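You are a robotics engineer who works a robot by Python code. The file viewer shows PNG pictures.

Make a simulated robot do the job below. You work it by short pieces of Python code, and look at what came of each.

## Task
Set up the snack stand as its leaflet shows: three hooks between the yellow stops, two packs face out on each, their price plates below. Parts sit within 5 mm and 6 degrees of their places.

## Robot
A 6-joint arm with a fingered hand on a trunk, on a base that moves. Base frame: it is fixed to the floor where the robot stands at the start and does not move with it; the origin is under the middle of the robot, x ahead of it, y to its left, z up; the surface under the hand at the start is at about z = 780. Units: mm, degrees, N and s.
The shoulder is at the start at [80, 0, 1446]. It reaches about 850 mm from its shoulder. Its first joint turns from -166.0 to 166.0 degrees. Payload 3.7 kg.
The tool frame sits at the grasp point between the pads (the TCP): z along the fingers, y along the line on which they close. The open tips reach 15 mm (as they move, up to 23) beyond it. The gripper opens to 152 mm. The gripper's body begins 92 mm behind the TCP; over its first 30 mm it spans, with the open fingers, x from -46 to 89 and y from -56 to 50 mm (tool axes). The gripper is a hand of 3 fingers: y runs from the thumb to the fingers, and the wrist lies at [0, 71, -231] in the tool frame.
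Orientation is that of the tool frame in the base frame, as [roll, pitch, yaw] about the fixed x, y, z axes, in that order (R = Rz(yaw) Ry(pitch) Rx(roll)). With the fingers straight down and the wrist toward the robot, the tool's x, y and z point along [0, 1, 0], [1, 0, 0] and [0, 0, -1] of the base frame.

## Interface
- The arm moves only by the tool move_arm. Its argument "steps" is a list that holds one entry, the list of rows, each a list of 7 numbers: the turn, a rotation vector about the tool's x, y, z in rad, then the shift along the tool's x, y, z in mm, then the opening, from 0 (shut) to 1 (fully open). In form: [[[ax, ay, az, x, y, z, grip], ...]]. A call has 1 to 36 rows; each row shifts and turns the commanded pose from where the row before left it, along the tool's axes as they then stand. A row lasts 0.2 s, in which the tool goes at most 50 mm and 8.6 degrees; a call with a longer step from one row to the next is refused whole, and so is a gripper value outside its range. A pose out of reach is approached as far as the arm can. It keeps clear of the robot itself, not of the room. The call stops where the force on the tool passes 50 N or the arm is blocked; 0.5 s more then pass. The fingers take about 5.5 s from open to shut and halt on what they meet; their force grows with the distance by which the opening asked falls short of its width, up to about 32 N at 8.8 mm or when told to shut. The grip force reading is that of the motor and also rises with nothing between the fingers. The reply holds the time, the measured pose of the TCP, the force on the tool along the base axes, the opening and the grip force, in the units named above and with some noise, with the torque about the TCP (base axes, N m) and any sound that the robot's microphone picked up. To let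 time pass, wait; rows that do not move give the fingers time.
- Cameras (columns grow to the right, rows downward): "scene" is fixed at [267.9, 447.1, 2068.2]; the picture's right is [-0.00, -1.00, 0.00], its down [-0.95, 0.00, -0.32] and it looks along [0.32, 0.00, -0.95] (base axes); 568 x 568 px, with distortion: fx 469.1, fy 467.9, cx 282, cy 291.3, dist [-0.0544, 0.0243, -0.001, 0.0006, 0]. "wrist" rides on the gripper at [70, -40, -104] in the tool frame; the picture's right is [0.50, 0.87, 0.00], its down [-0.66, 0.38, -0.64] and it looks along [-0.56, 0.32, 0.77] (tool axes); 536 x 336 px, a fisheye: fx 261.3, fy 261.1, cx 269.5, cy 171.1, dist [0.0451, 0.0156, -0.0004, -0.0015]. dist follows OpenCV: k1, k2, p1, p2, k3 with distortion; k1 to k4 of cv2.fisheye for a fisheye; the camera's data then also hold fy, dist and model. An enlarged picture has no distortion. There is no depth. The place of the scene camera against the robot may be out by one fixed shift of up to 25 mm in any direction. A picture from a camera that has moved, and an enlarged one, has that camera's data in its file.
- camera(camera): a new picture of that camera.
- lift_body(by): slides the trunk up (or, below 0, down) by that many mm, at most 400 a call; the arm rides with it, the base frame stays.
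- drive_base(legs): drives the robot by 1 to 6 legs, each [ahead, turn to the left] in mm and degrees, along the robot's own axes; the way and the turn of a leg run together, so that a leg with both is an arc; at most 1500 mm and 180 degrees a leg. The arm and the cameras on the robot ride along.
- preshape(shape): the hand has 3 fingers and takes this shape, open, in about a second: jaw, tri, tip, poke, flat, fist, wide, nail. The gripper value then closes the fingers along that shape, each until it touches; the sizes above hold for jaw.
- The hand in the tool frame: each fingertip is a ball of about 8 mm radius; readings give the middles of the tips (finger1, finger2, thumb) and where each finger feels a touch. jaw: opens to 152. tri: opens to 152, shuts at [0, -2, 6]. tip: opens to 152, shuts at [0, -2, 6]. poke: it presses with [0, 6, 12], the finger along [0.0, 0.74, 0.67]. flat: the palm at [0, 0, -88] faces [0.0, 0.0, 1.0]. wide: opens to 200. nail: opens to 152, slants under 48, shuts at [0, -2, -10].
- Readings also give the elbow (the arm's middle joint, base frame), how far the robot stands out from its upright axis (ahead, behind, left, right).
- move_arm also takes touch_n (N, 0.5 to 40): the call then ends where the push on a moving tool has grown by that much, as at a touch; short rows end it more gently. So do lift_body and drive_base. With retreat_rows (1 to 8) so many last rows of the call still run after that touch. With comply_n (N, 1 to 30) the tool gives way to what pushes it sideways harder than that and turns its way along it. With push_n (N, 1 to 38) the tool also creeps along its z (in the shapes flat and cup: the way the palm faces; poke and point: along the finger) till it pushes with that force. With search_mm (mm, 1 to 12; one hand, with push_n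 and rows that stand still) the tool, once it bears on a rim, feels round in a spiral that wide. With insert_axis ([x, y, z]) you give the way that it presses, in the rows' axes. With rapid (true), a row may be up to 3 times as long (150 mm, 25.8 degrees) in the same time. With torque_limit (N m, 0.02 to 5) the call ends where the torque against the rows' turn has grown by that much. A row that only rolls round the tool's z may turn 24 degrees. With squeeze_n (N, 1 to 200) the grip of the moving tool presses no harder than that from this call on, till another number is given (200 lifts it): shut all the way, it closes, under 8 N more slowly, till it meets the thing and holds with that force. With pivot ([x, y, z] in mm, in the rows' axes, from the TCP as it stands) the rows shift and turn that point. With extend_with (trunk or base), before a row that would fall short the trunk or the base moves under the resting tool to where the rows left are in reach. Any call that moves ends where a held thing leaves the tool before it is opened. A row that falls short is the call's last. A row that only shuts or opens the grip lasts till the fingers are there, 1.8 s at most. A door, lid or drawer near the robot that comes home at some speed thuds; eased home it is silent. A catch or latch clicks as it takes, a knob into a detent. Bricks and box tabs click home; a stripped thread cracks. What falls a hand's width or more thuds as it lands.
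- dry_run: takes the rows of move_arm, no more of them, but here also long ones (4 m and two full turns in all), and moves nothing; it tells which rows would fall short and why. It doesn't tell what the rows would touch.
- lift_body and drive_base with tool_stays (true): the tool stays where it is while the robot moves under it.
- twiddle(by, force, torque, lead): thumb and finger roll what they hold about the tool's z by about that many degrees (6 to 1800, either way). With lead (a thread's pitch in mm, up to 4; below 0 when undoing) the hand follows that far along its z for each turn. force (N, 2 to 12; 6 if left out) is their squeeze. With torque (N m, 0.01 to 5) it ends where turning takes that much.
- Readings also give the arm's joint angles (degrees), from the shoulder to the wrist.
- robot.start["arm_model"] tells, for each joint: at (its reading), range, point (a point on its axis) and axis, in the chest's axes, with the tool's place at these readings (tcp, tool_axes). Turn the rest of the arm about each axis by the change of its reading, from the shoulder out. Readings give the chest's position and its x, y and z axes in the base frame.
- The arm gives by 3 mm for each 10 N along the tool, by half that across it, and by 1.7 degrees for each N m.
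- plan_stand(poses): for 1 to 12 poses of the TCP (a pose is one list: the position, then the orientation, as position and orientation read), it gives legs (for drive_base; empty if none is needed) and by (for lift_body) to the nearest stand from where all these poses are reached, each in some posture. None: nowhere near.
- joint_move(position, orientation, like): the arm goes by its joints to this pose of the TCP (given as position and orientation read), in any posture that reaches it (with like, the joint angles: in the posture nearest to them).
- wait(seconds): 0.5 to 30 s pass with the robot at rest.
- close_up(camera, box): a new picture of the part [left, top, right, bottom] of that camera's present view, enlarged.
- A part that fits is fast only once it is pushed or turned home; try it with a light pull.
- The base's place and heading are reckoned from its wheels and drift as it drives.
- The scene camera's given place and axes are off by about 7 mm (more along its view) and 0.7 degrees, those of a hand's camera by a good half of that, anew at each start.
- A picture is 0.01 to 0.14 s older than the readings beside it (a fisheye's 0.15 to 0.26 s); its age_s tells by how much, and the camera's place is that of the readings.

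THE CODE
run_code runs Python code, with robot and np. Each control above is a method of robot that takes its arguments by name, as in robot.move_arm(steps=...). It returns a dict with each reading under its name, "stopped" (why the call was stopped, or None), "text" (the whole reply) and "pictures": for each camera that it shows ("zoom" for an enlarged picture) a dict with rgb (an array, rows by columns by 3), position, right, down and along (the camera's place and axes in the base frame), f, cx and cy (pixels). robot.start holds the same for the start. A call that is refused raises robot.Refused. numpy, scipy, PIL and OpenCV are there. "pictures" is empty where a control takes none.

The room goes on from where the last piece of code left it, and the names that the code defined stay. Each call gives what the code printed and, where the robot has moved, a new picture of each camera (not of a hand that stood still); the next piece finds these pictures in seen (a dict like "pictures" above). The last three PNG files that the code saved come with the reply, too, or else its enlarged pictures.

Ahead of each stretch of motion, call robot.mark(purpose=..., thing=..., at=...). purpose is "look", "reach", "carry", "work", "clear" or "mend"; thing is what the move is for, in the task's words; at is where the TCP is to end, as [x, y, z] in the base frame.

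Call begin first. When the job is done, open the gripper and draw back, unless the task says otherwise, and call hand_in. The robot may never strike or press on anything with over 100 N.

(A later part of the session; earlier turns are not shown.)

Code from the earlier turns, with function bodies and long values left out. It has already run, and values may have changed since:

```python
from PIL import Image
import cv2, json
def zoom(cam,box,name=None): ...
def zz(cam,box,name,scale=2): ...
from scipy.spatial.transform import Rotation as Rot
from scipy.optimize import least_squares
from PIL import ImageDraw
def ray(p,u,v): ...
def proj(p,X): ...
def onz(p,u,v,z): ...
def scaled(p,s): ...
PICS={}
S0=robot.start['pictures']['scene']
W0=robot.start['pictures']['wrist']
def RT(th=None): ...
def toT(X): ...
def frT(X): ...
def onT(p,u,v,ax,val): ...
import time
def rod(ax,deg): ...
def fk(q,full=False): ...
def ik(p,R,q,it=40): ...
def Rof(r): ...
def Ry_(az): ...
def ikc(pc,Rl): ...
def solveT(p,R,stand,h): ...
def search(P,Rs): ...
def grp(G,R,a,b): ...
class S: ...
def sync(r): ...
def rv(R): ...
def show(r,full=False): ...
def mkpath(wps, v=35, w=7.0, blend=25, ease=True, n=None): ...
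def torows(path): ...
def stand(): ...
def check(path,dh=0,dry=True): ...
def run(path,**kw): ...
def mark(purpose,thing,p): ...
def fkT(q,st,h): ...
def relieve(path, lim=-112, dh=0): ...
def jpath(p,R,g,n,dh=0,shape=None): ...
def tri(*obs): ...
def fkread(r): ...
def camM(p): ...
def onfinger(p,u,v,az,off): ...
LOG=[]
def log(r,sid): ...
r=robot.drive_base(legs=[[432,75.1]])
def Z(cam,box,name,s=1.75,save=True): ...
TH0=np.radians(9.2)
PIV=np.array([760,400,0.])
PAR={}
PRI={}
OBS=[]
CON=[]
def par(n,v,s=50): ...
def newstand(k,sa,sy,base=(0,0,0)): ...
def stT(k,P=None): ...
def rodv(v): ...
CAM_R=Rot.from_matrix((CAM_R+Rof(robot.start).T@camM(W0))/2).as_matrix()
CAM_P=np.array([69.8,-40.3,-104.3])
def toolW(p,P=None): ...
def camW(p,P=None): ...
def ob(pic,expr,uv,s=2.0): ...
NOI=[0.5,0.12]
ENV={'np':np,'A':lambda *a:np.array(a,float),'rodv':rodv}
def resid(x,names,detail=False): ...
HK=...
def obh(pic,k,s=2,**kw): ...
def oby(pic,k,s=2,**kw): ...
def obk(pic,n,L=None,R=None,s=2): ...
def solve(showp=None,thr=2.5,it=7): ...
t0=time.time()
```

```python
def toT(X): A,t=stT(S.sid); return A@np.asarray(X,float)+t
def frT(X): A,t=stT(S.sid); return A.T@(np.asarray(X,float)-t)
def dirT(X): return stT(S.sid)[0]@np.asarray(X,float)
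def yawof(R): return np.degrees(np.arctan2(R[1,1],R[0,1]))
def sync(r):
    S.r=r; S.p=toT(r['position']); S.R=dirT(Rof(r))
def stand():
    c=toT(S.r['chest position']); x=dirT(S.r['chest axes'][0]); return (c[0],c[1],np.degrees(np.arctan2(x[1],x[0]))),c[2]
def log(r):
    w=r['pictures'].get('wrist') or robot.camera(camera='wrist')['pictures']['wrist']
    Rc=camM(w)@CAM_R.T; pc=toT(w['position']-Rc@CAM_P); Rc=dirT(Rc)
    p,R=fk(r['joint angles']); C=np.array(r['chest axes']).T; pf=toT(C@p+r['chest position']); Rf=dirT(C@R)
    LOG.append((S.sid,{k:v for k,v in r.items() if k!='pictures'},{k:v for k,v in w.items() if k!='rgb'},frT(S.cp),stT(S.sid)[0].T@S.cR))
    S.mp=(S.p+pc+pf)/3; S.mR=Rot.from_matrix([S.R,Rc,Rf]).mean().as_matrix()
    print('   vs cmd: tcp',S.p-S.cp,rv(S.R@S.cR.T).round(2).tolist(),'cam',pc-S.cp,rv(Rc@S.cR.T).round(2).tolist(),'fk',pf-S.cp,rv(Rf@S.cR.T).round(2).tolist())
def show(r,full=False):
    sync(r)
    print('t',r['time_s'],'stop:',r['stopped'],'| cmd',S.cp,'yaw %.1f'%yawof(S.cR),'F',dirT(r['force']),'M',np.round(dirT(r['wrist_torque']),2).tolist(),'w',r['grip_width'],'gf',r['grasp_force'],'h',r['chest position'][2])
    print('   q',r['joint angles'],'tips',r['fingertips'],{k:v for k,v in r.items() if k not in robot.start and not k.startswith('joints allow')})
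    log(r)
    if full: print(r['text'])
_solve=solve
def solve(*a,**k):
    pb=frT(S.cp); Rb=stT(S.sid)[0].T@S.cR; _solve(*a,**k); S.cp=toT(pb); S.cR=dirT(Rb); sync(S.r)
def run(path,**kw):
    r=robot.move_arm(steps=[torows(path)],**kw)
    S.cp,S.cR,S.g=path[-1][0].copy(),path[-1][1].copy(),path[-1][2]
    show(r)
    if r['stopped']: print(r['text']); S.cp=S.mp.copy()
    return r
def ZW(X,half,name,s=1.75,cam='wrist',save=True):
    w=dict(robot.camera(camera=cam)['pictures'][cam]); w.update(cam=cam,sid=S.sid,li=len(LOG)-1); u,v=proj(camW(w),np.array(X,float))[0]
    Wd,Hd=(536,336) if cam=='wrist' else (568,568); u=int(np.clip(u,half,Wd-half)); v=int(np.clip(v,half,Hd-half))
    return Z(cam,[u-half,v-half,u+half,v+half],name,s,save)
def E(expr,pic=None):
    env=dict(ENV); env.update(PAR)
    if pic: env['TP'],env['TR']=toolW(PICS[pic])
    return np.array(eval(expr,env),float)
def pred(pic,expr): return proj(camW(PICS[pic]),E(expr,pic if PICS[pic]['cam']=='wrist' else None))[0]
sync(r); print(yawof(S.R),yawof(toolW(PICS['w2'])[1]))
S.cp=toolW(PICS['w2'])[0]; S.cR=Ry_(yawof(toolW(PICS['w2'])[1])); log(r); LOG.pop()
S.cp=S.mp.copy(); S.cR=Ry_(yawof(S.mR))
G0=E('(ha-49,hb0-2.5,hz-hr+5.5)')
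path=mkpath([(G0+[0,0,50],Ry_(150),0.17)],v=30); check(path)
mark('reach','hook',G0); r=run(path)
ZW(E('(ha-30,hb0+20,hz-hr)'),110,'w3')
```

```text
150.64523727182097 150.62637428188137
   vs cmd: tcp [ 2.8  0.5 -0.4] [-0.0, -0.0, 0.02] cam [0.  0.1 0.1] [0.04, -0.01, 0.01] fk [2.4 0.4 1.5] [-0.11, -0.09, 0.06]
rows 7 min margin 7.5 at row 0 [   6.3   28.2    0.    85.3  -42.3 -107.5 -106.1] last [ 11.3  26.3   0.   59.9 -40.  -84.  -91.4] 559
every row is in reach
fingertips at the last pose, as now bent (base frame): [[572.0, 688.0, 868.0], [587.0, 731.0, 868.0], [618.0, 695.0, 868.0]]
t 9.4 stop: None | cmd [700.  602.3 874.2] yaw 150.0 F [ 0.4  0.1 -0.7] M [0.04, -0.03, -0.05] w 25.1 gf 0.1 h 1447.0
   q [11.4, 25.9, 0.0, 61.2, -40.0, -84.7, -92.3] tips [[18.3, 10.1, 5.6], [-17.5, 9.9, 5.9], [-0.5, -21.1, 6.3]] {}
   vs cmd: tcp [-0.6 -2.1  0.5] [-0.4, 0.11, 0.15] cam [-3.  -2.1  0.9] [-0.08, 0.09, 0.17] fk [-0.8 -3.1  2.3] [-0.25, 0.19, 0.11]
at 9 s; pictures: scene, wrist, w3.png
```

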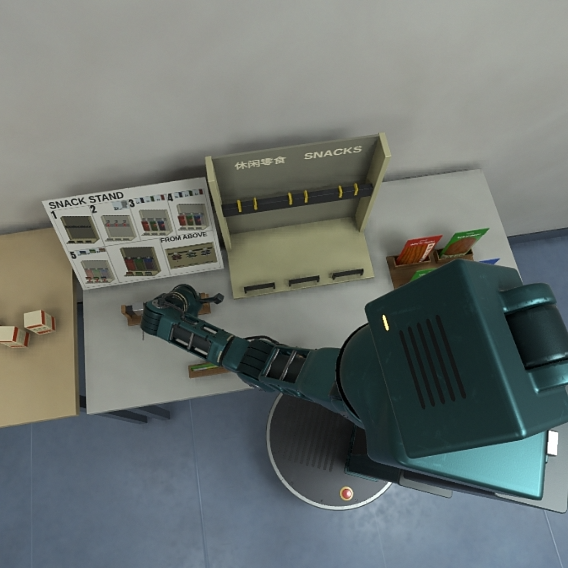

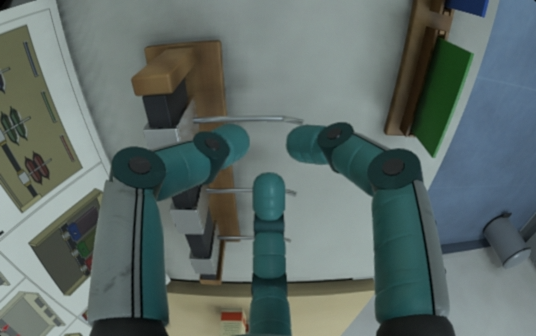

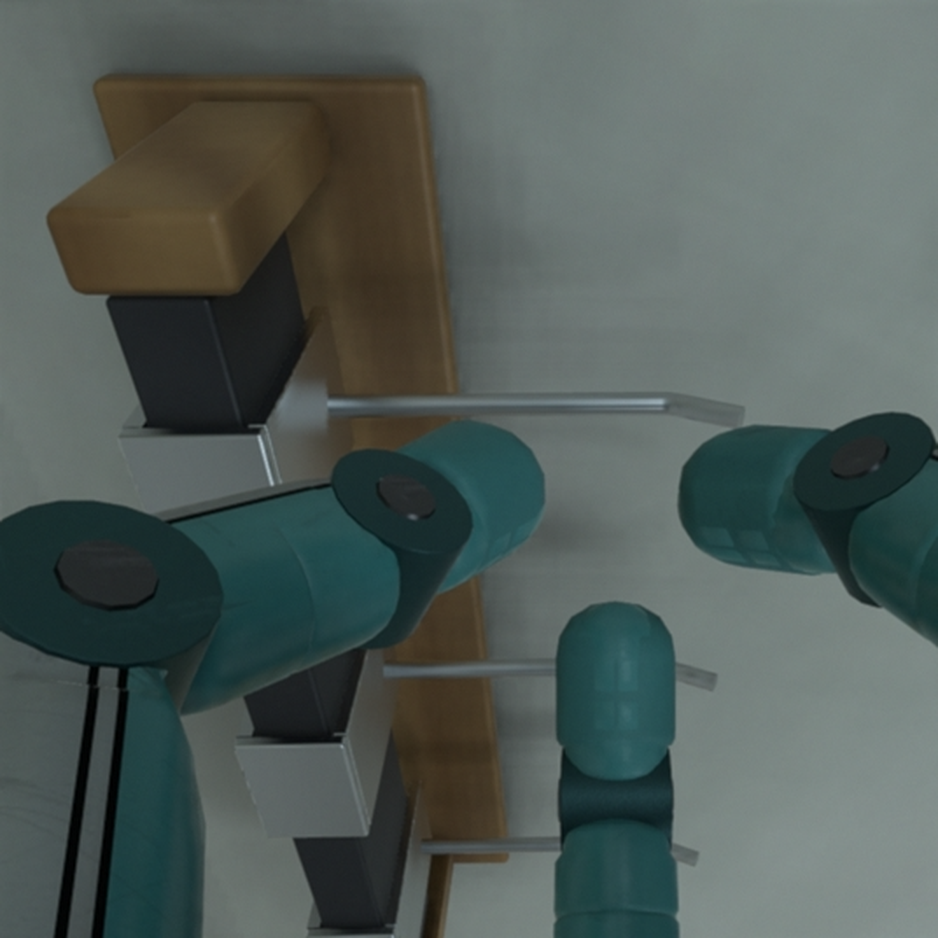

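```python
NOI=[1.0,0.15]
for n in PRI:
    if n[0]=='n': PRI[n]=(0,NOI[0] if int(n[-1])<3 else NOI[1])
obh('w3',0,BR=(119,435),FR=(266,431),root=(330,406),bend=(668,402),tip=(743,416),DR=(325,306))
obh('w3',1,BR=(235,744),FR=(346,741),BL=(265,838),FL=(370,836),root=(385,671),tip=(715,682))
obh('w3',2,root=(423,847),tip=(697,858))
for e,uv in [((18.3,10.1,5.6),(751,497)),((-17.5,9.9,5.9),(615,661)),((-0.5,-21.1,6.3),(472,493))]: ob('w3','TP+TR@A%s'%(e,),uv,7)
solve(('wc','h','st','s','r','tz','n3'))
for o in OBS[-3:]: print(o[1],pred('w3',o[1])-o[3])
tp,tR=toolW(PICS['w3']); print(tp,yawof(tR),tR[:,2].round(3).tolist(),S.cp,PICS['w3']['f'])
def onfinger(pic,u,v,az,off):
    tp,tR=toolW(PICS[pic]); o,d=ray(camW(PICS[pic]),u,v); o=tR.T@(o-tp); d=tR.T@d; e=np.array([np.cos(np.radians(az)),np.sin(np.radians(az)),0]); n=np.array([-e[1],e[0],0]); n*=np.sign(n@o)
    X=o+d*(off-n@o)/(n@d); return np.array([X@e,X[2]])
print('thumb',onfinger('w3',107,574,-90,10.5),onfinger('w3',221,600,-90,10),onfinger('w3',406,497,-90,9),onfinger('w3',331,483,-90,8.6),onfinger('w3',472,493,-90,0),'back',onfinger('w3',170,517,-90,0),onfinger('w3',330,479,-90,0))
print('f1',onfinger('w3',859,457,30,9),onfinger('w3',751,497,30,0))
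```

```text
chi2 82.0 n 290
sc0=-9.1(4.3), sc1=1.3(3.5), sc2=4.2(6.3), sc3=0.00, sc4=-0.48, sc5=-0.1(0.3), wc0=1.5(1.0), wc1=-2.2(0.8), wc2=1.7(1.3), wc3=-0.51, wc4=0.34, wc5=-0.13, st0a=-6.6(4.1), st0b=13.9(4.2), st0y=-0.1(0.3), st1a=0.00, st1b=-0.00, st1y=-0.9(0.3), ha=748.7(1.6), hz=851.8(1.7), hw=14.72, hd=21.68, hr=35.7(0.6), hl=63.6(0.5), ht=77.2(0.5), hu=4.5(0.7), hh=44.5(1.0), hb0=604.9(1.3), hb1=674.5(1.4), hb2=743.9(1.6), sa=907.5(2.4), sb=277.0(2.1), sw=208.0(1.2), sp=14.6(0.4), sz=791.0(3.2), stop=1177.1(2.8), sback=964.7(2.6), ra=911.9(2.5), rd=14.1(0.6), rz=1037.8(3.0), rh=38.8(1.0), sf=760.2(1.8), tz=782.1(2.5), n3_0=-0.3(0.8), n3_1=-0.1(0.8), n3_2=0.4(0.9), n3_3=-0.04, n3_4=0.15, n3_5=0.05
TP+TR@A(18.3, 10.1, 5.6) [-3.9 -4.2]
TP+TR@A(-17.5, 9.9, 5.9) [-1.  -3.8]
TP+TR@A(-0.5, -21.1, 6.3) [7.7 2.2]
[696.1 600.  875.4] 150.2919710741733 [-0.004, -0.002, -1.0] [699.8 602.3 874.2] 952.5249999999999
thumb [ 53.3 -42.9] [ 44.8 -40.6] [ 32.2 -14.5] [ 40.  -17.2] [22.4  5.2] back [ 53. -22.] [40.  -4.8]
f1 [ 36.7 -10.3] [21.2  4.9]
at 9 s; pictures: none, as the robot has not moved
```

```python
def adopt(pic,rot=False):
    tp,tR=toolW(PICS[pic]); print('   adopt',tp-S.cp,rv(tR@S.cR.T).round(2).tolist()); S.cp=tp.copy()
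    if rot: S.cR=tR
adopt('w3')
G0=E('(ha-50,hb0-3.0,hz-hr+5.8)')
path=mkpath([(G0+[0,0,25],None,None),(G0,None,None)],v=10,blend=15); check(path,dry=False)
r=run(path,touch_n=4)
Z('wrist',[130,60,370,300],'w4')
print({n:pred('w4',HK[n].replace('#','0')).round().tolist() for n in HK})
```

```text
adopt [-3.6 -2.3  1.2] [-0.12, 0.25, 0.23]
rows 7 min margin 7.6 at row 6 [ 11.2  31.    0.   39.5 -42.2 -72.2 -80.8] last [ 11.2  31.    0.   39.5 -42.2 -72.2 -80.8] 592
t 12.0 stop: None | cmd [698.7 601.9 821.8] yaw 150.1 F [-0.2 -0.3  0.8] M [-0.01, -0.03, 0.0] w 25.1 gf 0.0 h 1447.0
   q [11.5, 32.7, 0.0, 36.4, -42.6, -71.0, -80.2] tips [[17.9, 10.8, 5.9], [-17.5, 9.9, 5.9], [-0.5, -21.1, 6.3]] {}
   vs cmd: tcp [ 2.5  2.3 -2.2] [-0.31, 0.06, 0.15] cam [ 2.5  1.5 -1.7] [-0.1, 0.16, 0.05] fk [4.3 1.6 0.2] [-0.19, 0.15, 0.11]
{'FL': [202.0, 658.0], 'FR': [136.0, 502.0], 'BL': [40.0, 660.0], 'BR': [-58.0, 503.0], 'root': [247.0, 407.0], 'bend': [656.0, 405.0], 'tip': [749.0, 423.0], 'DR': [240.0, 295.0], 'DL': [278.0, 442.0]}
at 12 s; pictures: scene, wrist, w4.png
```

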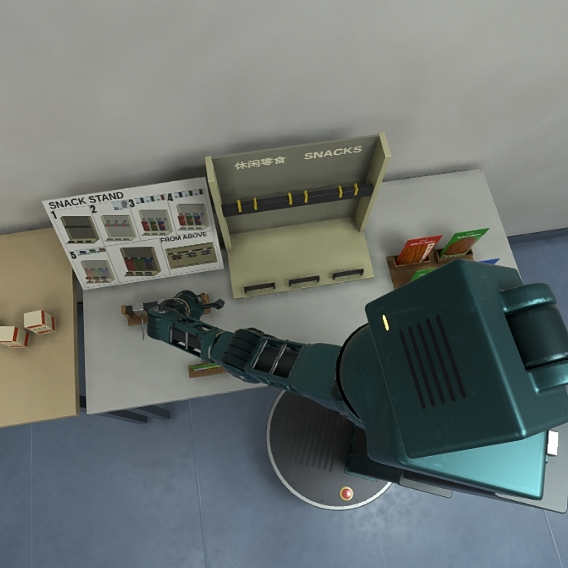

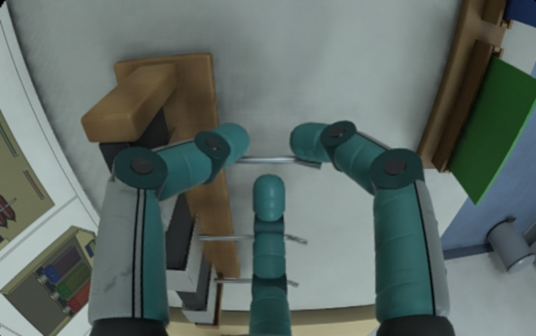

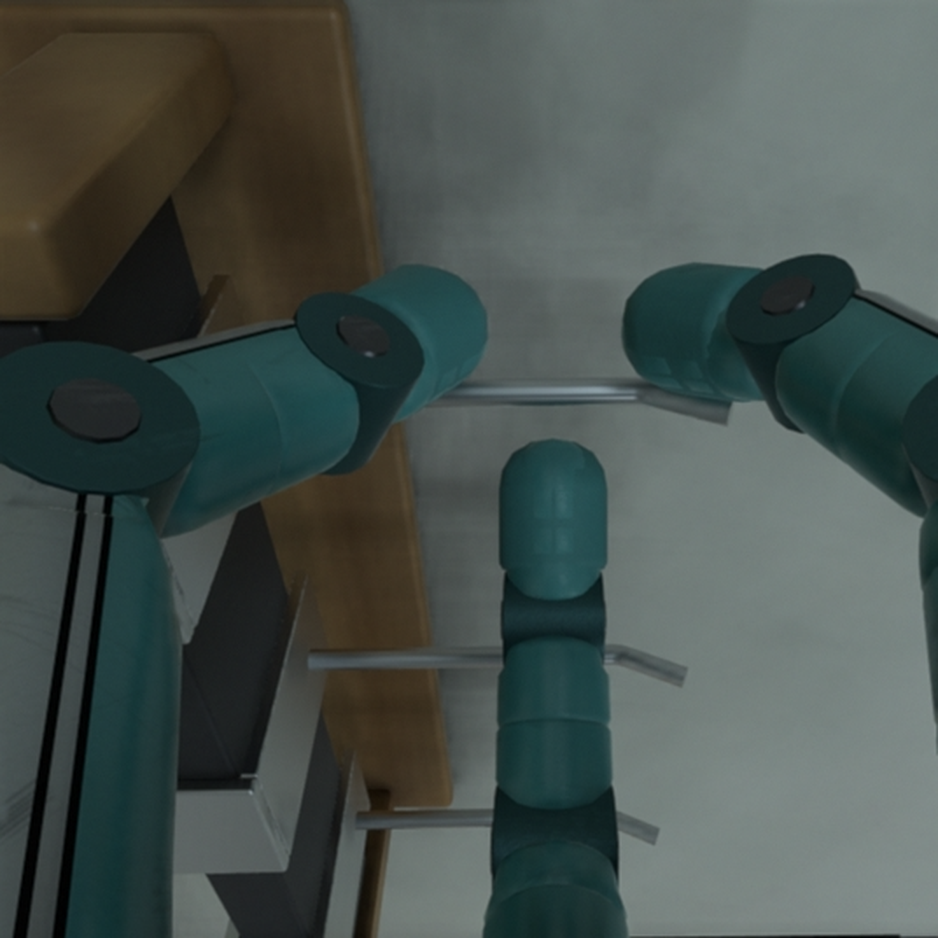

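```python
obh('w4',0,bend=(640,393),tip=(729,411),DR=(231,277),FL=(192,643))
obh('w4',1,root=(310,660),bend=(615,655),tip=(686,677),FR=(257,785),FL=(288,872),DR=(306,578))
obh('w4',2,root=(358,821),tip=(657,837))
solve(('wc','h','n4'))
tp,tR=toolW(PICS['w4']); print(tp,S.cp,tR[:,2].round(3).tolist())
print('rod root',E('(ha,hb0,hz-hr)'),'tips',[tp+tR@t for t in np.array(r['fingertips'])])
```

```text
chi2 104.9 n 314
wc0=1.6(0.9), wc1=-2.4(0.8), wc2=1.3(1.3), wc3=-0.52, wc4=0.40, wc5=-0.14, ha=749.9(1.4), hz=850.2(1.5), hw=14.83, hd=21.81, hr=36.1(0.4), hl=63.9(0.4), ht=77.6(0.4), hu=4.8(0.5), hh=45.6(0.7), hb0=604.9(1.2), hb1=674.9(1.3), hb2=744.6(1.4), n4_0=-1.1(0.7), n4_1=0.1(0.7), n4_2=1.2(0.8), n4_3=0.00, n4_4=0.08, n4_5=0.07
[699.9 603.5 821.3] [698.7 601.9 821.8] [-0.004, -0.002, -1.0]
rod root [749.9 604.9 814.1] tips [array([681.6, 593.3, 815.5]), array([700. , 623.6, 815.4]), array([718.4, 593.4, 815. ])]
at 12 s; pictures: none, as the robot has not moved
```

```python
def still(n,g=None): return [(S.cp.copy(),S.cR.copy(),S.g if g is None else g)]*n
adopt('w4')
G=S.cp+[0,-1.8,-1.8]
path=[(G,S.cR,0.15)]+[(G,S.cR,0.0)]*3
r=run(path); print(r['text'])
Z('wrist',[130,60,370,300],'w5')
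```

```text
adopt [ 1.1  1.6 -0.5] [-0.1, 0.24, 0.12]
t 15.1 stop: None | cmd [699.9 601.7 819.5] yaw 150.0 F [ 1.8 -0.1 -2.8] M [-0.08, -0.03, -0.01] w 0.3 gf 20.8 h 1444.2
   q [11.7, 32.6, 0.0, 35.9, -42.8, -70.5, -79.9] tips [[5.6, 4.0, 5.0], [-6.4, 3.1, 5.3], [-0.3, -5.7, 6.1]] {'mean force': [0.54, 0.54, -0.39], 'touch': [None, [-3.4, 3.1, 1.8], None]}
   vs cmd: tcp [ 2.3  0.8 -1.5] [-0.35, 0.2, 0.05] cam [ 2.1  0.5 -2. ] [-0.22, 0.26, 0.05] fk [ 3.6 -0.5 -3.6] [-0.3, 0.17, 0.07]
time_s: 15.1
position: [593.8, 705.5, 818.0]
orientation: [180.0, -0.4, -109.8]
force: [1.8, 0.2, -2.8]
mean force: [0.54, 0.54, -0.39]
wrist_torque: [-0.07, -0.04, -0.01]
grip_width: 0.3
grasp_force: 20.8
shape: jaw
fingertips: [[5.6, 4.0, 5.0], [-6.4, 3.1, 5.3], [-0.3, -5.7, 6.1]]
touch: [-, [-3.4, 3.1, 1.8], -]
joint angles: [11.7, 32.6, 0.0, 35.9, -42.8, -70.5, -79.9]
elbow: [429.6, 521.1, 1176.9]
joints allow a turn about the tool's z of: [10.0, -70.0]
trunk travel left (down, up): [-806.0, 34.0]
robot x, y, heading: [318.7, 246.6, 76.4]
stands out: [561.0, 268.0, 304.0, 304.0]
chest position: [321.7, 250.6, 1444.2]
chest axes: [[0.2335, 0.9723, -0.0012], [-0.9724, 0.2335, 0.0004], [0.0006, 0.001, 1.0]]
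at 15 s; pictures: scene, wrist, w5.png
```

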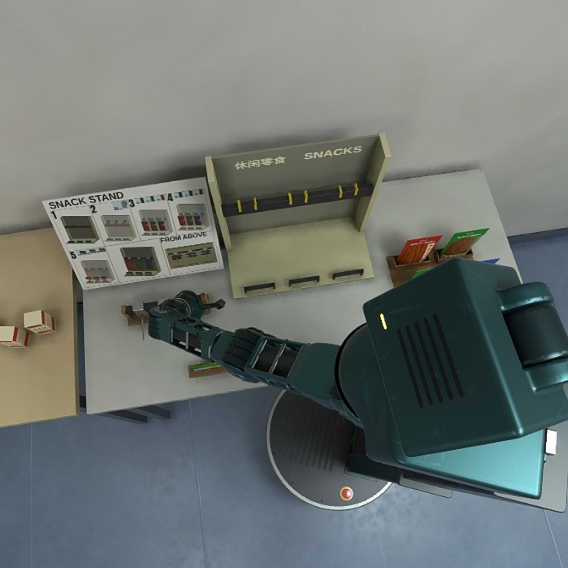

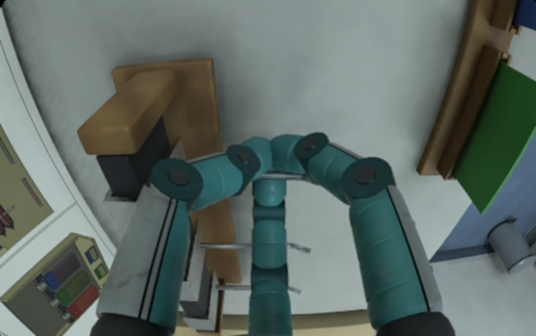

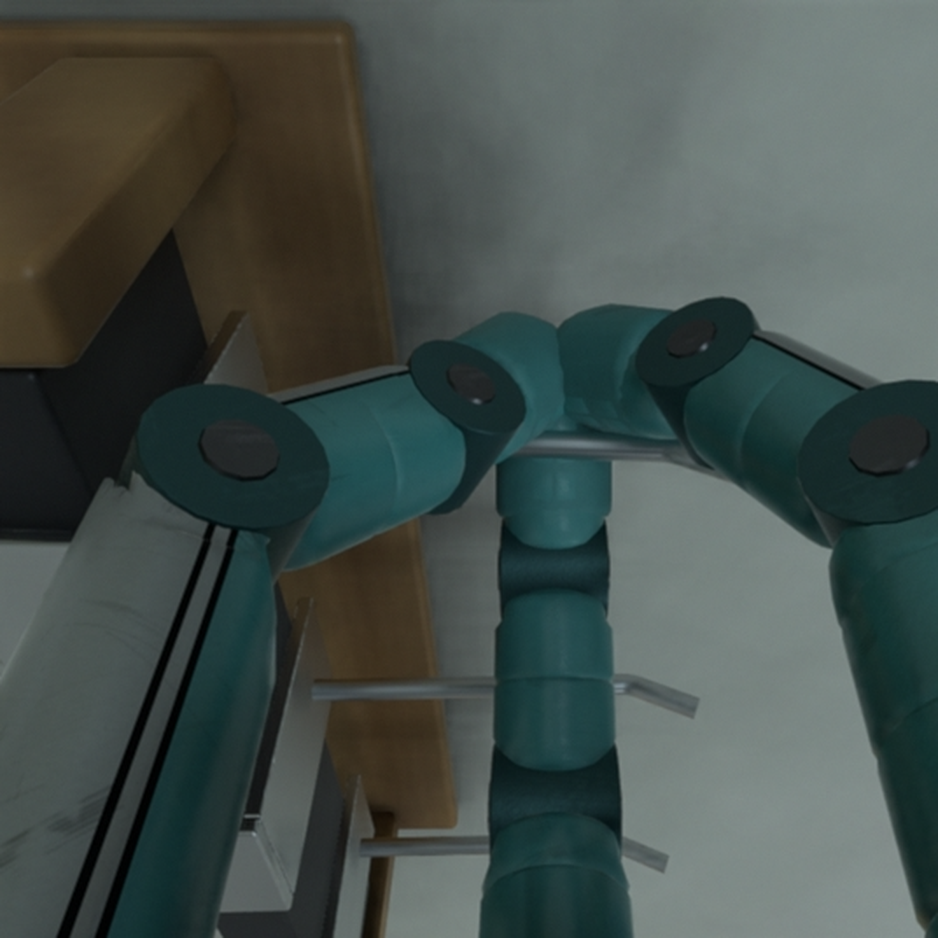

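```python
obh('w5',1,root=(314,689),bend=(626,685),tip=(697,708),FR=(257,827),FL=(292,910),DR=(315,598))
obh('w5',2,root=(362,848),tip=(667,864))
for n,v in dict(ca=735,cb=555,cz=786,cL=795).items(): par(n,v)
for pic,uv in [('hB',(841,545)),('w2',(484,16)),('w3',(425,75)),('w5',(354,21))]: ob(pic,'(ca,cb,cz)',uv,3)
for pic,uv in [('hA',(132,673)),('w3',(507,862)),('w4',(452,806)),('w5',(456,828))]: ob(pic,'(ca,cL,cz)',uv,3)
solve(('wc','h','n4','n5','c'))
for k in ('w3','w4','w5'):
    tp,tR=toolW(PICS[k]); print(k,tp,S.cp,tR[:,2].round(3).tolist())
print('rod root',E('(ha,hb0,hz-hr)'),'tips',[tp+tR@t for t in np.array(r['fingertips'])])
def onW(pic,u,v,ax,val):
    o,d=ray(camW(PICS[pic]),u,v); return o+d*(val-o[ax])/d[ax]
print('rod now',onW('w5',555,446,1,PAR['hb0']),onW('w5',668,450,1,PAR['hb0']),'DR',onW('w5',249,311,1,PAR['hb0']-PAR['hw']),E(HK['DR'].replace('#','0')))
Z('wrist',[225,115,315,205],'w5b',1.3)
```

```text
chi2 121.0 n 346
wc0=1.4(0.9), wc1=-2.4(0.8), wc2=1.4(1.3), wc3=-0.54, wc4=0.47, wc5=-0.15, ha=749.5(1.3), hz=851.0(1.4), hw=14.81, hd=21.75, hr=36.1(0.4), hl=63.6(0.4), ht=77.4(0.4), hu=5.0(0.4), hh=46.0(0.6), hb0=604.7(1.1), hb1=674.4(1.2), hb2=744.0(1.4), n4_0=-1.1(0.6), n4_1=-0.0(0.6), n4_2=1.8(0.7), n4_3=0.03, n4_4=0.10, n4_5=0.05, n5_0=-0.2(0.6), n5_1=0.2(0.6), n5_2=-1.1(0.7), n5_3=-0.11, n5_4=-0.01, n5_5=0.09, ca=730.0(1.4), cb=554.5(1.2), cz=785.6(1.7), cL=793.6(1.6)
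  bad w4 (ha,hb1-hw,hz) [-2.9  5.1]
w3 [696.8 599.7 874.9] [699.6 601.6 819.5] [-0.004, -0.002, -1.0]
w4 [699.6 603.4 822. ] [699.6 601.6 819.5] [-0.005, -0.001, -1.0]
w5 [701.5 602.1 816.2] [699.6 601.6 819.5] [-0.004, -0.006, -1.0]
rod root [749.5 604.7 814.9] tips [array([695.2, 599.2, 811.3]), array([701.9, 609.2, 810.9]), array([706.5, 599.5, 810.1])]
rod now [701.3 604.7 820.5] [684.5 604.7 821.6] DR [747.1 589.9 806.3] [749.5 589.9 805. ]
at 15 s; pictures: w5b.png
```

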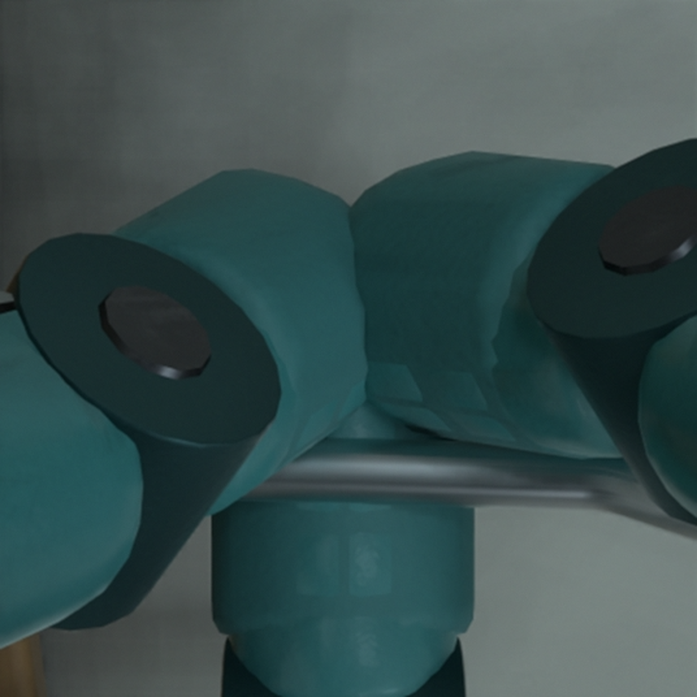

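```python
mark('mend','hook',S.cp+[0,0,3.5])
G=S.cp+[0,0,3.5]
path=still(1,0.17)+[(S.cp+[0,0,2],S.cR,0.17),(G,S.cR,0.17)]
r=run(path)
Z('wrist',[130,60,370,300],'w6')
print({n:pred('w6',HK[n].replace('#','0')).round().tolist() for n in HK})
```

```text
t 17.6 stop: None | cmd [699.6 601.6 823. ] yaw 150.1 F [-1.2  0.7 -0.6] M [-0.01, -0.03, -0.01] w 25.0 gf 0.1 h 1445.2
   q [11.7, 32.2, 0.0, 37.6, -42.5, -71.4, -80.8] tips [[18.9, 11.2, 5.3], [-19.2, 11.0, 6.6], [0.1, -21.4, 6.8]] {}
   vs cmd: tcp [ 3.5  0.5 -0.8] [-0.09, 0.05, 0.15] cam [ 2.4  1.1 -1.3] [-0.17, 0.03, 0.1] fk [ 2.5  1.3 -1.7] [-0.19, 0.1, 0.09]
{'FL': [209.0, 644.0], 'FR': [146.0, 487.0], 'BL': [49.0, 645.0], 'BR': [-44.0, 488.0], 'root': [253.0, 398.0], 'bend': [655.0, 397.0], 'tip': [747.0, 416.0], 'DR': [248.0, 284.0], 'DL': [284.0, 430.0]}
at 18 s; pictures: scene, wrist, w6.png
```

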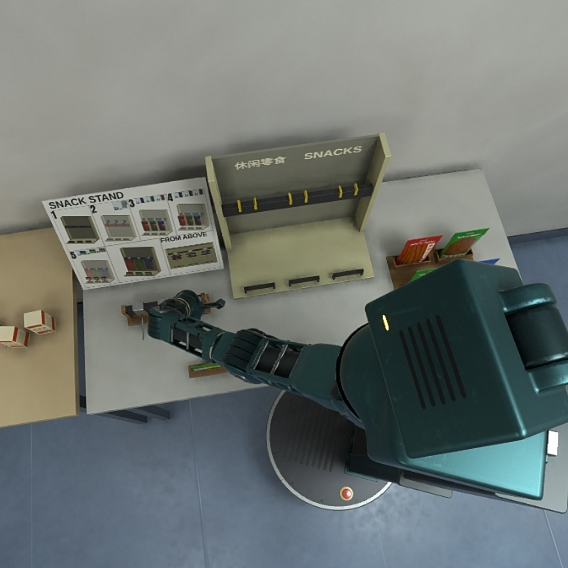

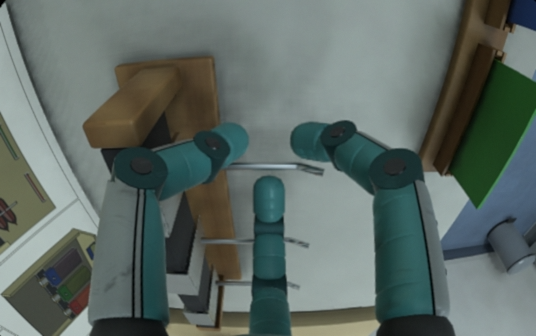

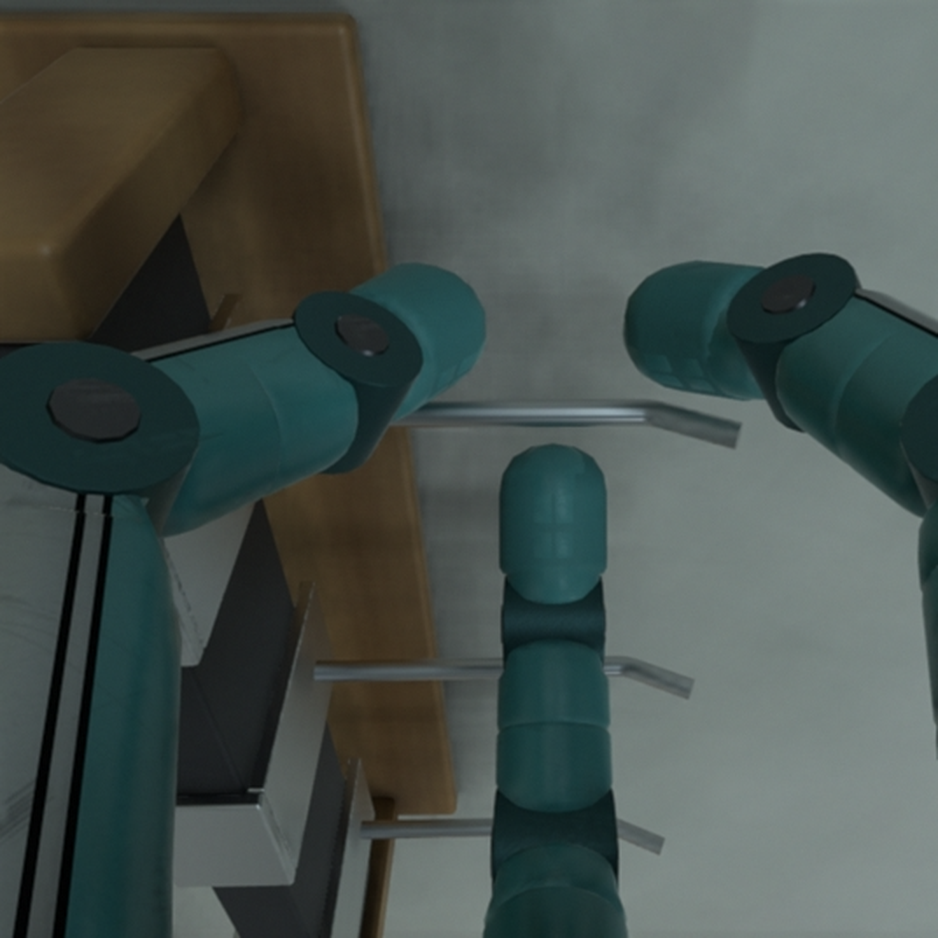

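```python
obh('w6',1,root=(316,673),bend=(621,667),tip=(692,689),FR=(264,801),FL=(294,884),DR=(315,584))
obh('w6',2,root=(363,831),tip=(663,847))
ob('w6','(ca,cb,cz)',(354,14),3); ob('w6','(ca,cL,cz)',(456,814),3)
solve(('wc','h','n6'))
tp,tR=toolW(PICS['w6']); print(tp,S.cp,tR[:,2].round(3).tolist())
zr=PAR['hz']-PAR['hr']
print('rod z',zr,'rod now',onW('w6',420,414,2,zr),onW('w6',648,411,2,zr),onW('w6',739,435,2,zr+PAR['hu']),'DR',onW('w6',241,294,2,PAR['hz']-PAR['hh']),'FL',onW('w6',199,666,2,PAR['hz']))
print('tips',[tp+tR@t for t in np.array(r['fingertips'])])
T_=np.array([l[1]['fingertips'] for l in LOG if abs(l[1]['grip_width']-25)<1]).mean(0); print(T_)
def overlay(pic,circles=(),pts=(),lines=(),name='ov'):
    c=camW(PICS[pic]); im=Image.fromarray(PICS[pic]['rgb']); d=ImageDraw.Draw(im)
    for X,rad in circles:
        v=X-c['position']; v/=np.linalg.norm(v); e1=np.cross(v,[0.3,0.2,1]); e1/=np.linalg.norm(e1); e2=np.cross(v,e1)
        uv=proj(c,[X+rad*(np.cos(t)*e1+np.sin(t)*e2) for t in np.linspace(0,2*np.pi,50)]); d.line([tuple(x) for x in uv],fill=(255,255,0))
    for X in pts:
        u,v=proj(c,X)[0]; d.line([(u-5,v),(u+5,v)],fill=(255,0,255)); d.line([(u,v-5),(u,v+5)],fill=(255,0,255))
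    for Ls in lines: d.line([tuple(x) for x in proj(c,np.array(Ls))],fill=(0,255,255))
    im.save(name+'.png')
Z('wrist',[205,105,335,235],'w6b',1.6,save=False)
overlay('w6b',[(tp+tR@t,8) for t in T_])
```

```text
chi2 129.8 n 366
wc0=1.3(0.9), wc1=-2.4(0.8), wc2=1.4(1.3), wc3=-0.56, wc4=0.52, wc5=-0.17, ha=749.6(1.3), hz=851.3(1.4), hw=14.80, hd=21.74, hr=36.0(0.3), hl=63.5(0.4), ht=77.3(0.4), hu=5.0(0.3), hh=46.1(0.5), hb0=604.8(1.1), hb1=674.4(1.2), hb2=743.9(1.3), n6_0=-0.6(0.6), n6_1=-0.5(0.6), n6_2=-0.8(0.6), n6_3=-0.10, n6_4=0.08, n6_5=0.04
  bad w4 (ha,hb1-hw,hz) [-2.9  5.1]
[701.2 602.1 820.8] [699.7 601.6 823. ] [-0.002, -0.005, -1.0]
rod z 815.2360993045198 rod now [722.4 606.3 815.2] [686.1 605.9 815.2] [672.4 606.8 820.2] DR [749.7 590.4 805.2] FL [750.4 621.9 851.3]
tips [array([682.1, 591.2, 815.6]), array([701.2, 624.2, 814.1]), array([719.8, 591.3, 814. ])]
[[ 18.4  10.7   5.6]
 [-18.1  10.3   6.1]
 [ -0.3 -21.2   6.5]]
at 18 s; pictures: ov.png
```

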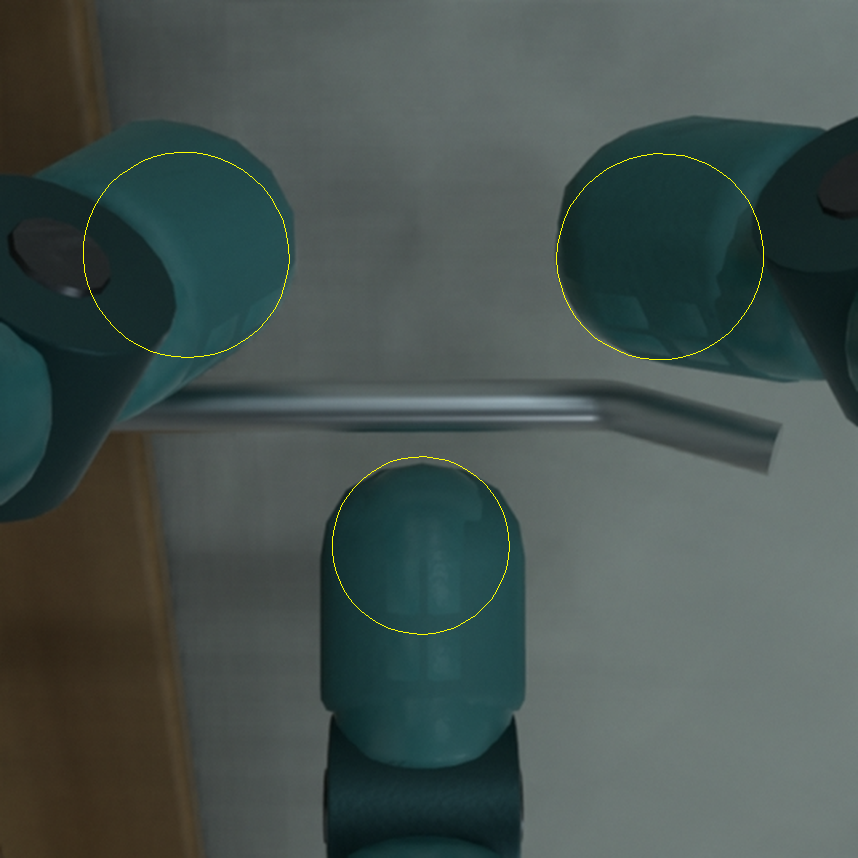

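```python
adopt('w6')
G=S.cp+[0,0.5,1.5]
path=[(G,S.cR,0.17)]+[(G,S.cR,0.0)]*4
r=run(path,squeeze_n=7.5)
Z('wrist',[130,60,370,300],'w7')
```

```text
adopt [ 1.6  0.5 -2.2] [-0.27, 0.11, 0.14]
t 19.8 stop: None | cmd [701.2 602.6 822.3] yaw 150.1 F [ 0.5 -0.4  0.3] M [-0.02, 0.03, -0.03] w 1.0 gf 7.6 h 1445.2
   q [11.7, 32.1, 0.0, 38.2, -42.4, -71.7, -81.1] tips [[5.6, 3.7, 6.1], [-11.3, 5.9, 7.6], [0.0, -7.1, 5.6]] {'mean force': [-0.19, -0.05, 0.0], 'touch': [None, [-6.2, 4.2, 6.7], [-2.0, -3.5, 5.7]]}
   vs cmd: tcp [1.6 0.1 0.8] [-0.09, 0.05, 0.15] cam [1.3 0.1 0.6] [-0.07, 0.06, 0.12] fk [1.5 1.1 0.7] [-0.12, 0.06, 0.09]
at 20 s; pictures: scene, wrist, w7.png
```

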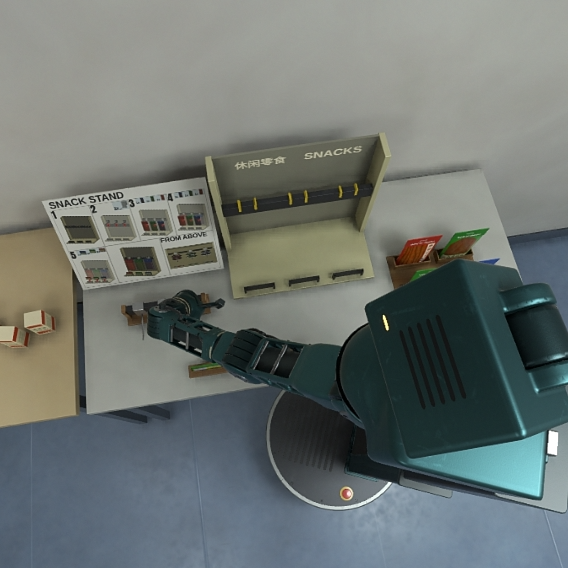

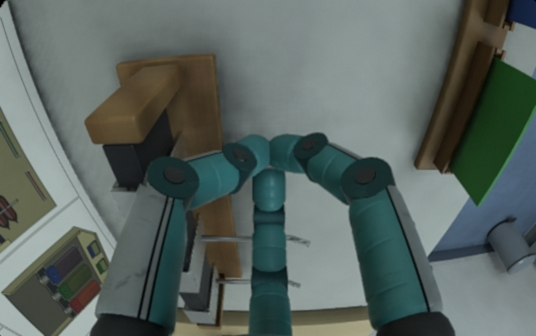

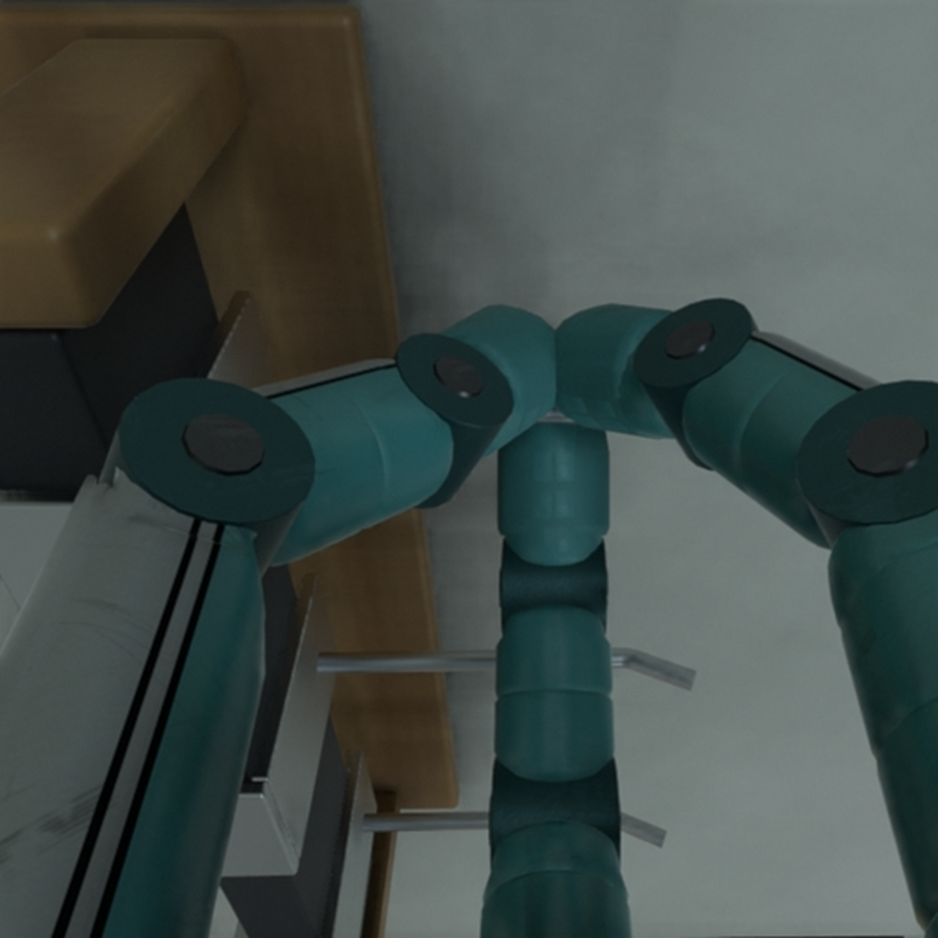

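```python
def RH(y,pitch=0,lean=0):
    # pitch>0: wrist toward the robot; lean>0: wrist to the right
    return rod([0,-1,0],pitch)@rod([1,0,0],lean)@Ry_(y)
st,h=stand(); print(st,h,RH(120,10)[:,2].round(2).tolist())
def hs(G,R):
    return {h:int(round(min(solveT(p,R,st,h)[0] for p in G))) for h in (1200,1250,1300,1350,1400,1446,1478)}
for k in range(3):
    for lean in (0,10,20,28):
        gp=E('(ha+hd,hb%d,hz-2)'%k); pl=E('(ra+rd+4,sb+(%d)*yp,rz+1)'%(k-1))
        print(k,lean,'pick',hs([gp,gp+[0,0,30]],RH(120,7,lean)),'place',hs([pl,pl+[0,0,40],pl+[-40,0,40]],RH(120,8,lean)))
```

```text
(np.float64(352.48900142518556), np.float64(202.02834103459375), np.float64(66.4603967224571)) 1445.2 [0.17, 0.0, -0.98]
0 0 pick {1200: -8, 1250: -3, 1300: 3, 1350: 11, 1400: 2, 1446: -11, 1478: -21} place {1200: -4, 1250: 0, 1300: 5, 1350: 11, 1400: 17, 1446: 24, 1478: 29}
0 10 pick {1200: -7, 1250: -1, 1300: 5, 1350: 13, 1400: 17, 1446: 4, 1478: -6} place {1200: -8, 1250: -4, 1300: 1, 1350: 8, 1400: 15, 1446: 22, 1478: 27}
0 20 pick {1200: -6, 1250: 1, 1300: 8, 1350: 17, 1400: 26, 1446: 15, 1478: 5} place {1200: -10, 1250: -6, 1300: 0, 1350: 6, 1400: 13, 1446: 21, 1478: 26}
0 28 pick {1200: -4, 1250: 4, 1300: 12, 1350: 21, 1400: 30, 1446: 22, 1478: 11} place {1200: -10, 1250: -6, 1300: 0, 1350: 6, 1400: 13, 1446: 21, 1478: 26}
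1 0 pick {1200: -2, 1250: 4, 1300: 0, 1350: -10, 1400: -22, 1446: -34, 1478: -43} place {1200: -8, 1250: -5, 1300: -1, 1350: 5, 1400: 11, 1446: 17, 1478: 21}
1 10 pick {1200: -3, 1250: 3, 1300: 10, 1350: 7, 1400: -5, 1446: -18, 1478: -27} place {1200: -13, 1250: -9, 1300: -4, 1350: 2, 1400: 9, 1446: 15, 1478: 21}
1 20 pick {1200: -2, 1250: 5, 1300: 12, 1350: 21, 1400: 8, 1446: -5, 1478: -15} place {1200: -16, 1250: -12, 1300: -6, 1350: 0, 1400: 8, 1446: 15, 1478: 21}
1 28 pick {1200: 0, 1250: 7, 1300: 15, 1350: 24, 1400: 17, 1446: 3, 1478: -7} place {1200: -17, 1250: -12, 1300: -6, 1350: 0, 1400: 8, 1446: 16, 1478: 21}
2 0 pick {1200: -13, 1250: -19, 1300: -27, 1350: -36, 1400: -47, 1446: -58, 1478: -67} place {1200: -8, 1250: -6, 1300: -2, 1350: 2, 1400: 7, 1446: 12, 1478: 16}
2 10 pick {1200: 5, 1250: -1, 1300: -9, 1350: -19, 1400: -30, 1446: -42, 1478: -50} place {1200: -13, 1250: -10, 1300: -5, 1350: 0, 1400: 6, 1446: 12, 1478: 17}
2 20 pick {1200: 6, 1250: 13, 1300: 7, 1350: -3, 1400: -15, 1446: -27, 1478: -36} place {1200: -16, 1250: -12, 1300: -7, 1350: -1, 1400: 6, 1446: 13, 1478: 18}
2 28 pick {1200: 7, 1250: 14, 1300: 18, 1350: 7, 1400: -5, 1446: -18, 1478: -27} place {1200: -17, 1250: -13, 1300: -7, 1350: -1, 1400: 7, 1446: 14, 1478: 20}
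at 20 s; pictures: none, as the robot has not moved
```

```python
print('thumb r7',onfinger('w7',224,443,-90,10.5),onfinger('w7',119,425,-90,10),onfinger('w7',459,378,-90,9),onfinger('w7',395,355,-90,8.6))
print('f1 r6.5',onfinger('w7',887,445,30,10.5),onfinger('w7',690,338,30,9))
print('thumb r21',onfinger('w6',95,410,-90,10.5),onfinger('w6',362,335,-90,9)); print('f1 r21',onfinger('w6',787,295,30,9))
print('thumb r27',onfinger('w1',142,461,-90,10.5),onfinger('w1',324,409,-90,9)); print('f1 r27',onfinger('w1',790,464,30,10.5),onfinger('w1',647,387,30,9))
print('f1 r84',onfinger('w0',722,457,30,10.5),onfinger('w0',673,321,30,9))
FAZ=[30,150,-90]
def handspheres(rs):
    out=[]
    for az,rt in zip(FAZ,rs):
        e=np.array([np.cos(np.radians(az)),np.sin(np.radians(az)),0]); k=np.array([0,0,1.])
        J=[e*35-92*k,e*np.interp(rt,[7,21,27,84],[42,53,57,75])-42*k,e*(rt+14)-12*k,e*rt+6*k]
        for i in range(3):
            for s in np.linspace(0,1,6): out.append((J[i]*(1-s)+J[i+1]*s,[11.5,11.5*(1-s)+10*s,10*(1-s)+7*s][i],'f%d.%d'%(az,i)))
        out.append((e*33-105*k,18,'lobe'))
    for az in range(0,360,20):
        for z in (-102,-120,-135): out.append((np.array([33*np.cos(np.radians(az)),33*np.sin(np.radians(az)),z]),12,'body'))
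    for s in np.linspace(0,1,4): out.append((np.array([0,71*s,-146-85*s]),42,'wrist'))
    out.append((np.array([73,-42,-109.]),17,'cam')); out.append((np.array([52,-30,-115.]),10,'camarm'))
    return out
def boxes():
    g=PAR; B={'panel':([g['sback'],g['sb']-g['sw'],780],[g['sback']+8,g['sb']+g['sw'],g['stop']]),'postR':([g['sa'],g['sb']-g['sw'],780],[g['sback']+8,g['sb']-g['sw']+g['sp'],g['stop']]),'postL':([g['sa'],g['sb']+g['sw']-g['sp'],780],[g['sback']+8,g['sb']+g['sw'],g['stop']]),'rail':([g['ra'],g['sb']-g['sw'],g['rz']-40],[g['ra']+g['rd'],g['sb']+g['sw'],g['rz']])}
    for k in (-1,0,1):
        for s in (-1,1): b=g['sb']+k*g['yp']+s*20; B['stop%d%d'%(k,s)]=([g['ra']-2.4,b-3,g['rz']-19],[g['ra']+g['rd']+2.4,b+3,g['rz']+8])
    return B
def clear(p,R,rs,extra={},n=4):
    B=boxes(); B.update(extra); res={}
    for c,rad,nm in handspheres(rs):
        X=p+R@c
        for bn,(lo,hi) in B.items():
            d=np.linalg.norm(np.maximum(0,np.maximum(np.array(lo)-X,X-np.array(hi))))-rad
            if d<res.get(bn,(1e9,))[0]: res[bn]=(round(float(d),1),nm)
    return sorted(res.items(),key=lambda t:t[1][0])[:n]
def gripHook(back,top,b,R,r2=12,dz=7,rb=6):
    # TCP so that the two rear tips touch the back lip dz under the top
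    e1=R@np.array([np.cos(np.radians(30)),np.sin(np.radians(30)),0])
    return np.array([back+rb,b,top-dz])+e1*r2/2-R[:,2]*6
for k,lean in ((0,0),(1,15),(2,22)):
    for pitch in (5,8,11):
        R=RH(120,pitch,lean); p=gripHook(PAR['ra']+PAR['rd']+3.8,PAR['rz']+3,PAR['sb']+(k-1)*PAR['yp'],R); print(k,lean,pitch,p,clear(p,R,(28,14,14)))
```

```text
thumb r7 [ 42.  -41.2] [ 50.6 -43.2] [ 19.2 -14.2] [ 27.7 -14.6]
f1 r6.5 [ 41.2 -41.7] [25.1 -9.8]
thumb r21 [ 52.8 -43. ] [ 32.2 -14.1]
f1 r21 [ 38.1 -10.1]
thumb r27 [ 57.5 -44.4] [ 37.9 -14.4]
f1 r27 [ 54.9 -44.2] [ 42.9 -11.2]
f1 r84 [ 68.6 -51.2] [ 80.5 -17.4]
0 0 5 [ 930.3  147.3 1039.4] [('panel', (-0.0, 'body')), ('stop-1-1', (2.2, 'f-90.2')), ('stop-11', (2.2, 'f150.2')), ('rail', (3.0, 'f30.2'))]
0 0 8 [ 930.   147.3 1039. ] [('stop-1-1', (2.0, 'f-90.2')), ('stop-11', (2.0, 'f150.2')), ('rail', (2.8, 'f30.2')), ('panel', (5.8, 'body'))]
0 0 11 [ 929.7  147.3 1038.7] [('stop-1-1', (1.6, 'f-90.2')), ('stop-11', (1.6, 'f150.2')), ('rail', (2.5, 'f30.2')), ('panel', (9.2, 'f150.0'))]
1 15 5 [ 930.3  275.  1039.2] [('panel', (-0.5, 'body')), ('stop01', (2.3, 'f150.2')), ('stop0-1', (2.4, 'f-90.2')), ('rail', (3.0, 'f30.2'))]
1 15 8 [ 930.   275.  1038.8] [('stop01', (1.7, 'f150.2')), ('stop0-1', (2.4, 'f-90.2')), ('rail', (2.8, 'f30.2')), ('panel', (4.9, 'f-90.1'))]
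1 15 11 [ 929.8  275.  1038.5] [('stop01', (1.1, 'f150.2')), ('stop0-1', (2.4, 'f-90.2')), ('rail', (2.5, 'f30.2')), ('panel', (6.9, 'f-90.1'))]
2 22 5 [ 930.3  403.4 1039. ] [('panel', (-0.9, 'body')), ('stop1-1', (2.6, 'f-90.2')), ('stop11', (2.6, 'f150.2')), ('rail', (3.0, 'f30.2'))]
2 22 8 [ 930.   403.4 1038.6] [('stop11', (2.1, 'f150.2')), ('stop1-1', (2.7, 'f-90.2')), ('rail', (2.8, 'f30.2')), ('panel', (3.9, 'f-90.0'))]
2 22 11 [ 929.8  403.4 1038.3] [('stop11', (1.4, 'f150.2')), ('rail', (2.5, 'f30.2')), ('stop1-1', (2.8, 'f-90.2')), ('panel', (5.6, 'f-90.1'))]
at 20 s; pictures: none, as the robot has not moved
```

```python
def lift(by,**kw):
    r=robot.lift_body(by=by,**kw)
    if not kw.get('tool_stays'): S.cp=S.cp+[0,0,by]
    show(r)
    if r['stopped']: print(r['text']); S.cp=S.mp.copy()
    return r
RG=RH(120,7,0); G0=gripHook(PAR['ha']+PAR['hd'],PAR['hz'],607,RG); print(G0)
mark('mend','hook',G0)
path=still(1,0.15); g0=S.g; S.g=0.15
path+=mkpath([(S.cp+[-2,0,45],None,0.17),(G0+[0,0,82],RG,0.38)],v=22,w=6,blend=25); S.g=g0
check(path,dry=False); r=run(path)
r=lift(-55)
Z('wrist',[150,30,390,270],'w8')
print({n:pred('w8',HK[n].replace('#','0')).round().tolist() for n in HK})
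```

```text
[770.6 607.  849.5]
rows 10 min margin 7.5 at row 0 [ 11.6  31.4   0.   39.3 -42.2 -72.1 -81.3] last [ 15.9  40.9   0.   44.8 -42.5 -96.6 -68.1] 585
t 22.9 stop: None | cmd [770.6 607.  931.5] yaw 119.8 F [ 0.3 -0.2 -0.4] M [-0.01, -0.01, -0.02] w 57.3 gf 0.1 h 1445.2
   q [15.9, 41.3, 0.0, 44.1, -42.8, -96.3, -67.9] tips [[32.6, 18.3, 6.2], [-32.1, 17.9, 6.3], [0.2, -37.2, 6.0]] {}
   vs cmd: tcp [ 0.8  0.6 -0.8] [-0.09, -0.22, 0.16] cam [ 1.6 -0.9  0.4] [-0.04, -0.18, 0.01] fk [1.5 0.  0.4] [-0.17, -0.16, 0.04]
t 24.2 stop: None | cmd [770.6 607.  876.5] yaw 119.8 F [0.4 0.3 1.2] M [0.01, -0.0, -0.01] w 57.3 gf 0.1 h 1390.5
   q [15.8, 41.3, 0.0, 44.2, -42.8, -96.4, -67.9] tips [[32.6, 18.3, 6.2], [-32.1, 17.9, 6.3], [0.2, -37.2, 6.0]] {}
   vs cmd: tcp [ 0.9 -0.2  1.2] [-0.09, -0.22, 0.16] cam [1.1 0.3 0.5] [-0.17, -0.21, 0.17] fk [ 2.4 -0.3  1.3] [-0.15, -0.2, 0.07]
{'FL': [629.0, 453.0], 'FR': [552.0, 309.0], 'BL': [516.0, 496.0], 'BR': [431.0, 366.0], 'root': [592.0, 284.0], 'bend': [954.0, 114.0], 'tip': [1064.0, 78.0], 'DR': [559.0, 194.0], 'DL': [621.0, 322.0]}
at 24 s; pictures: scene, wrist, w8.png
```

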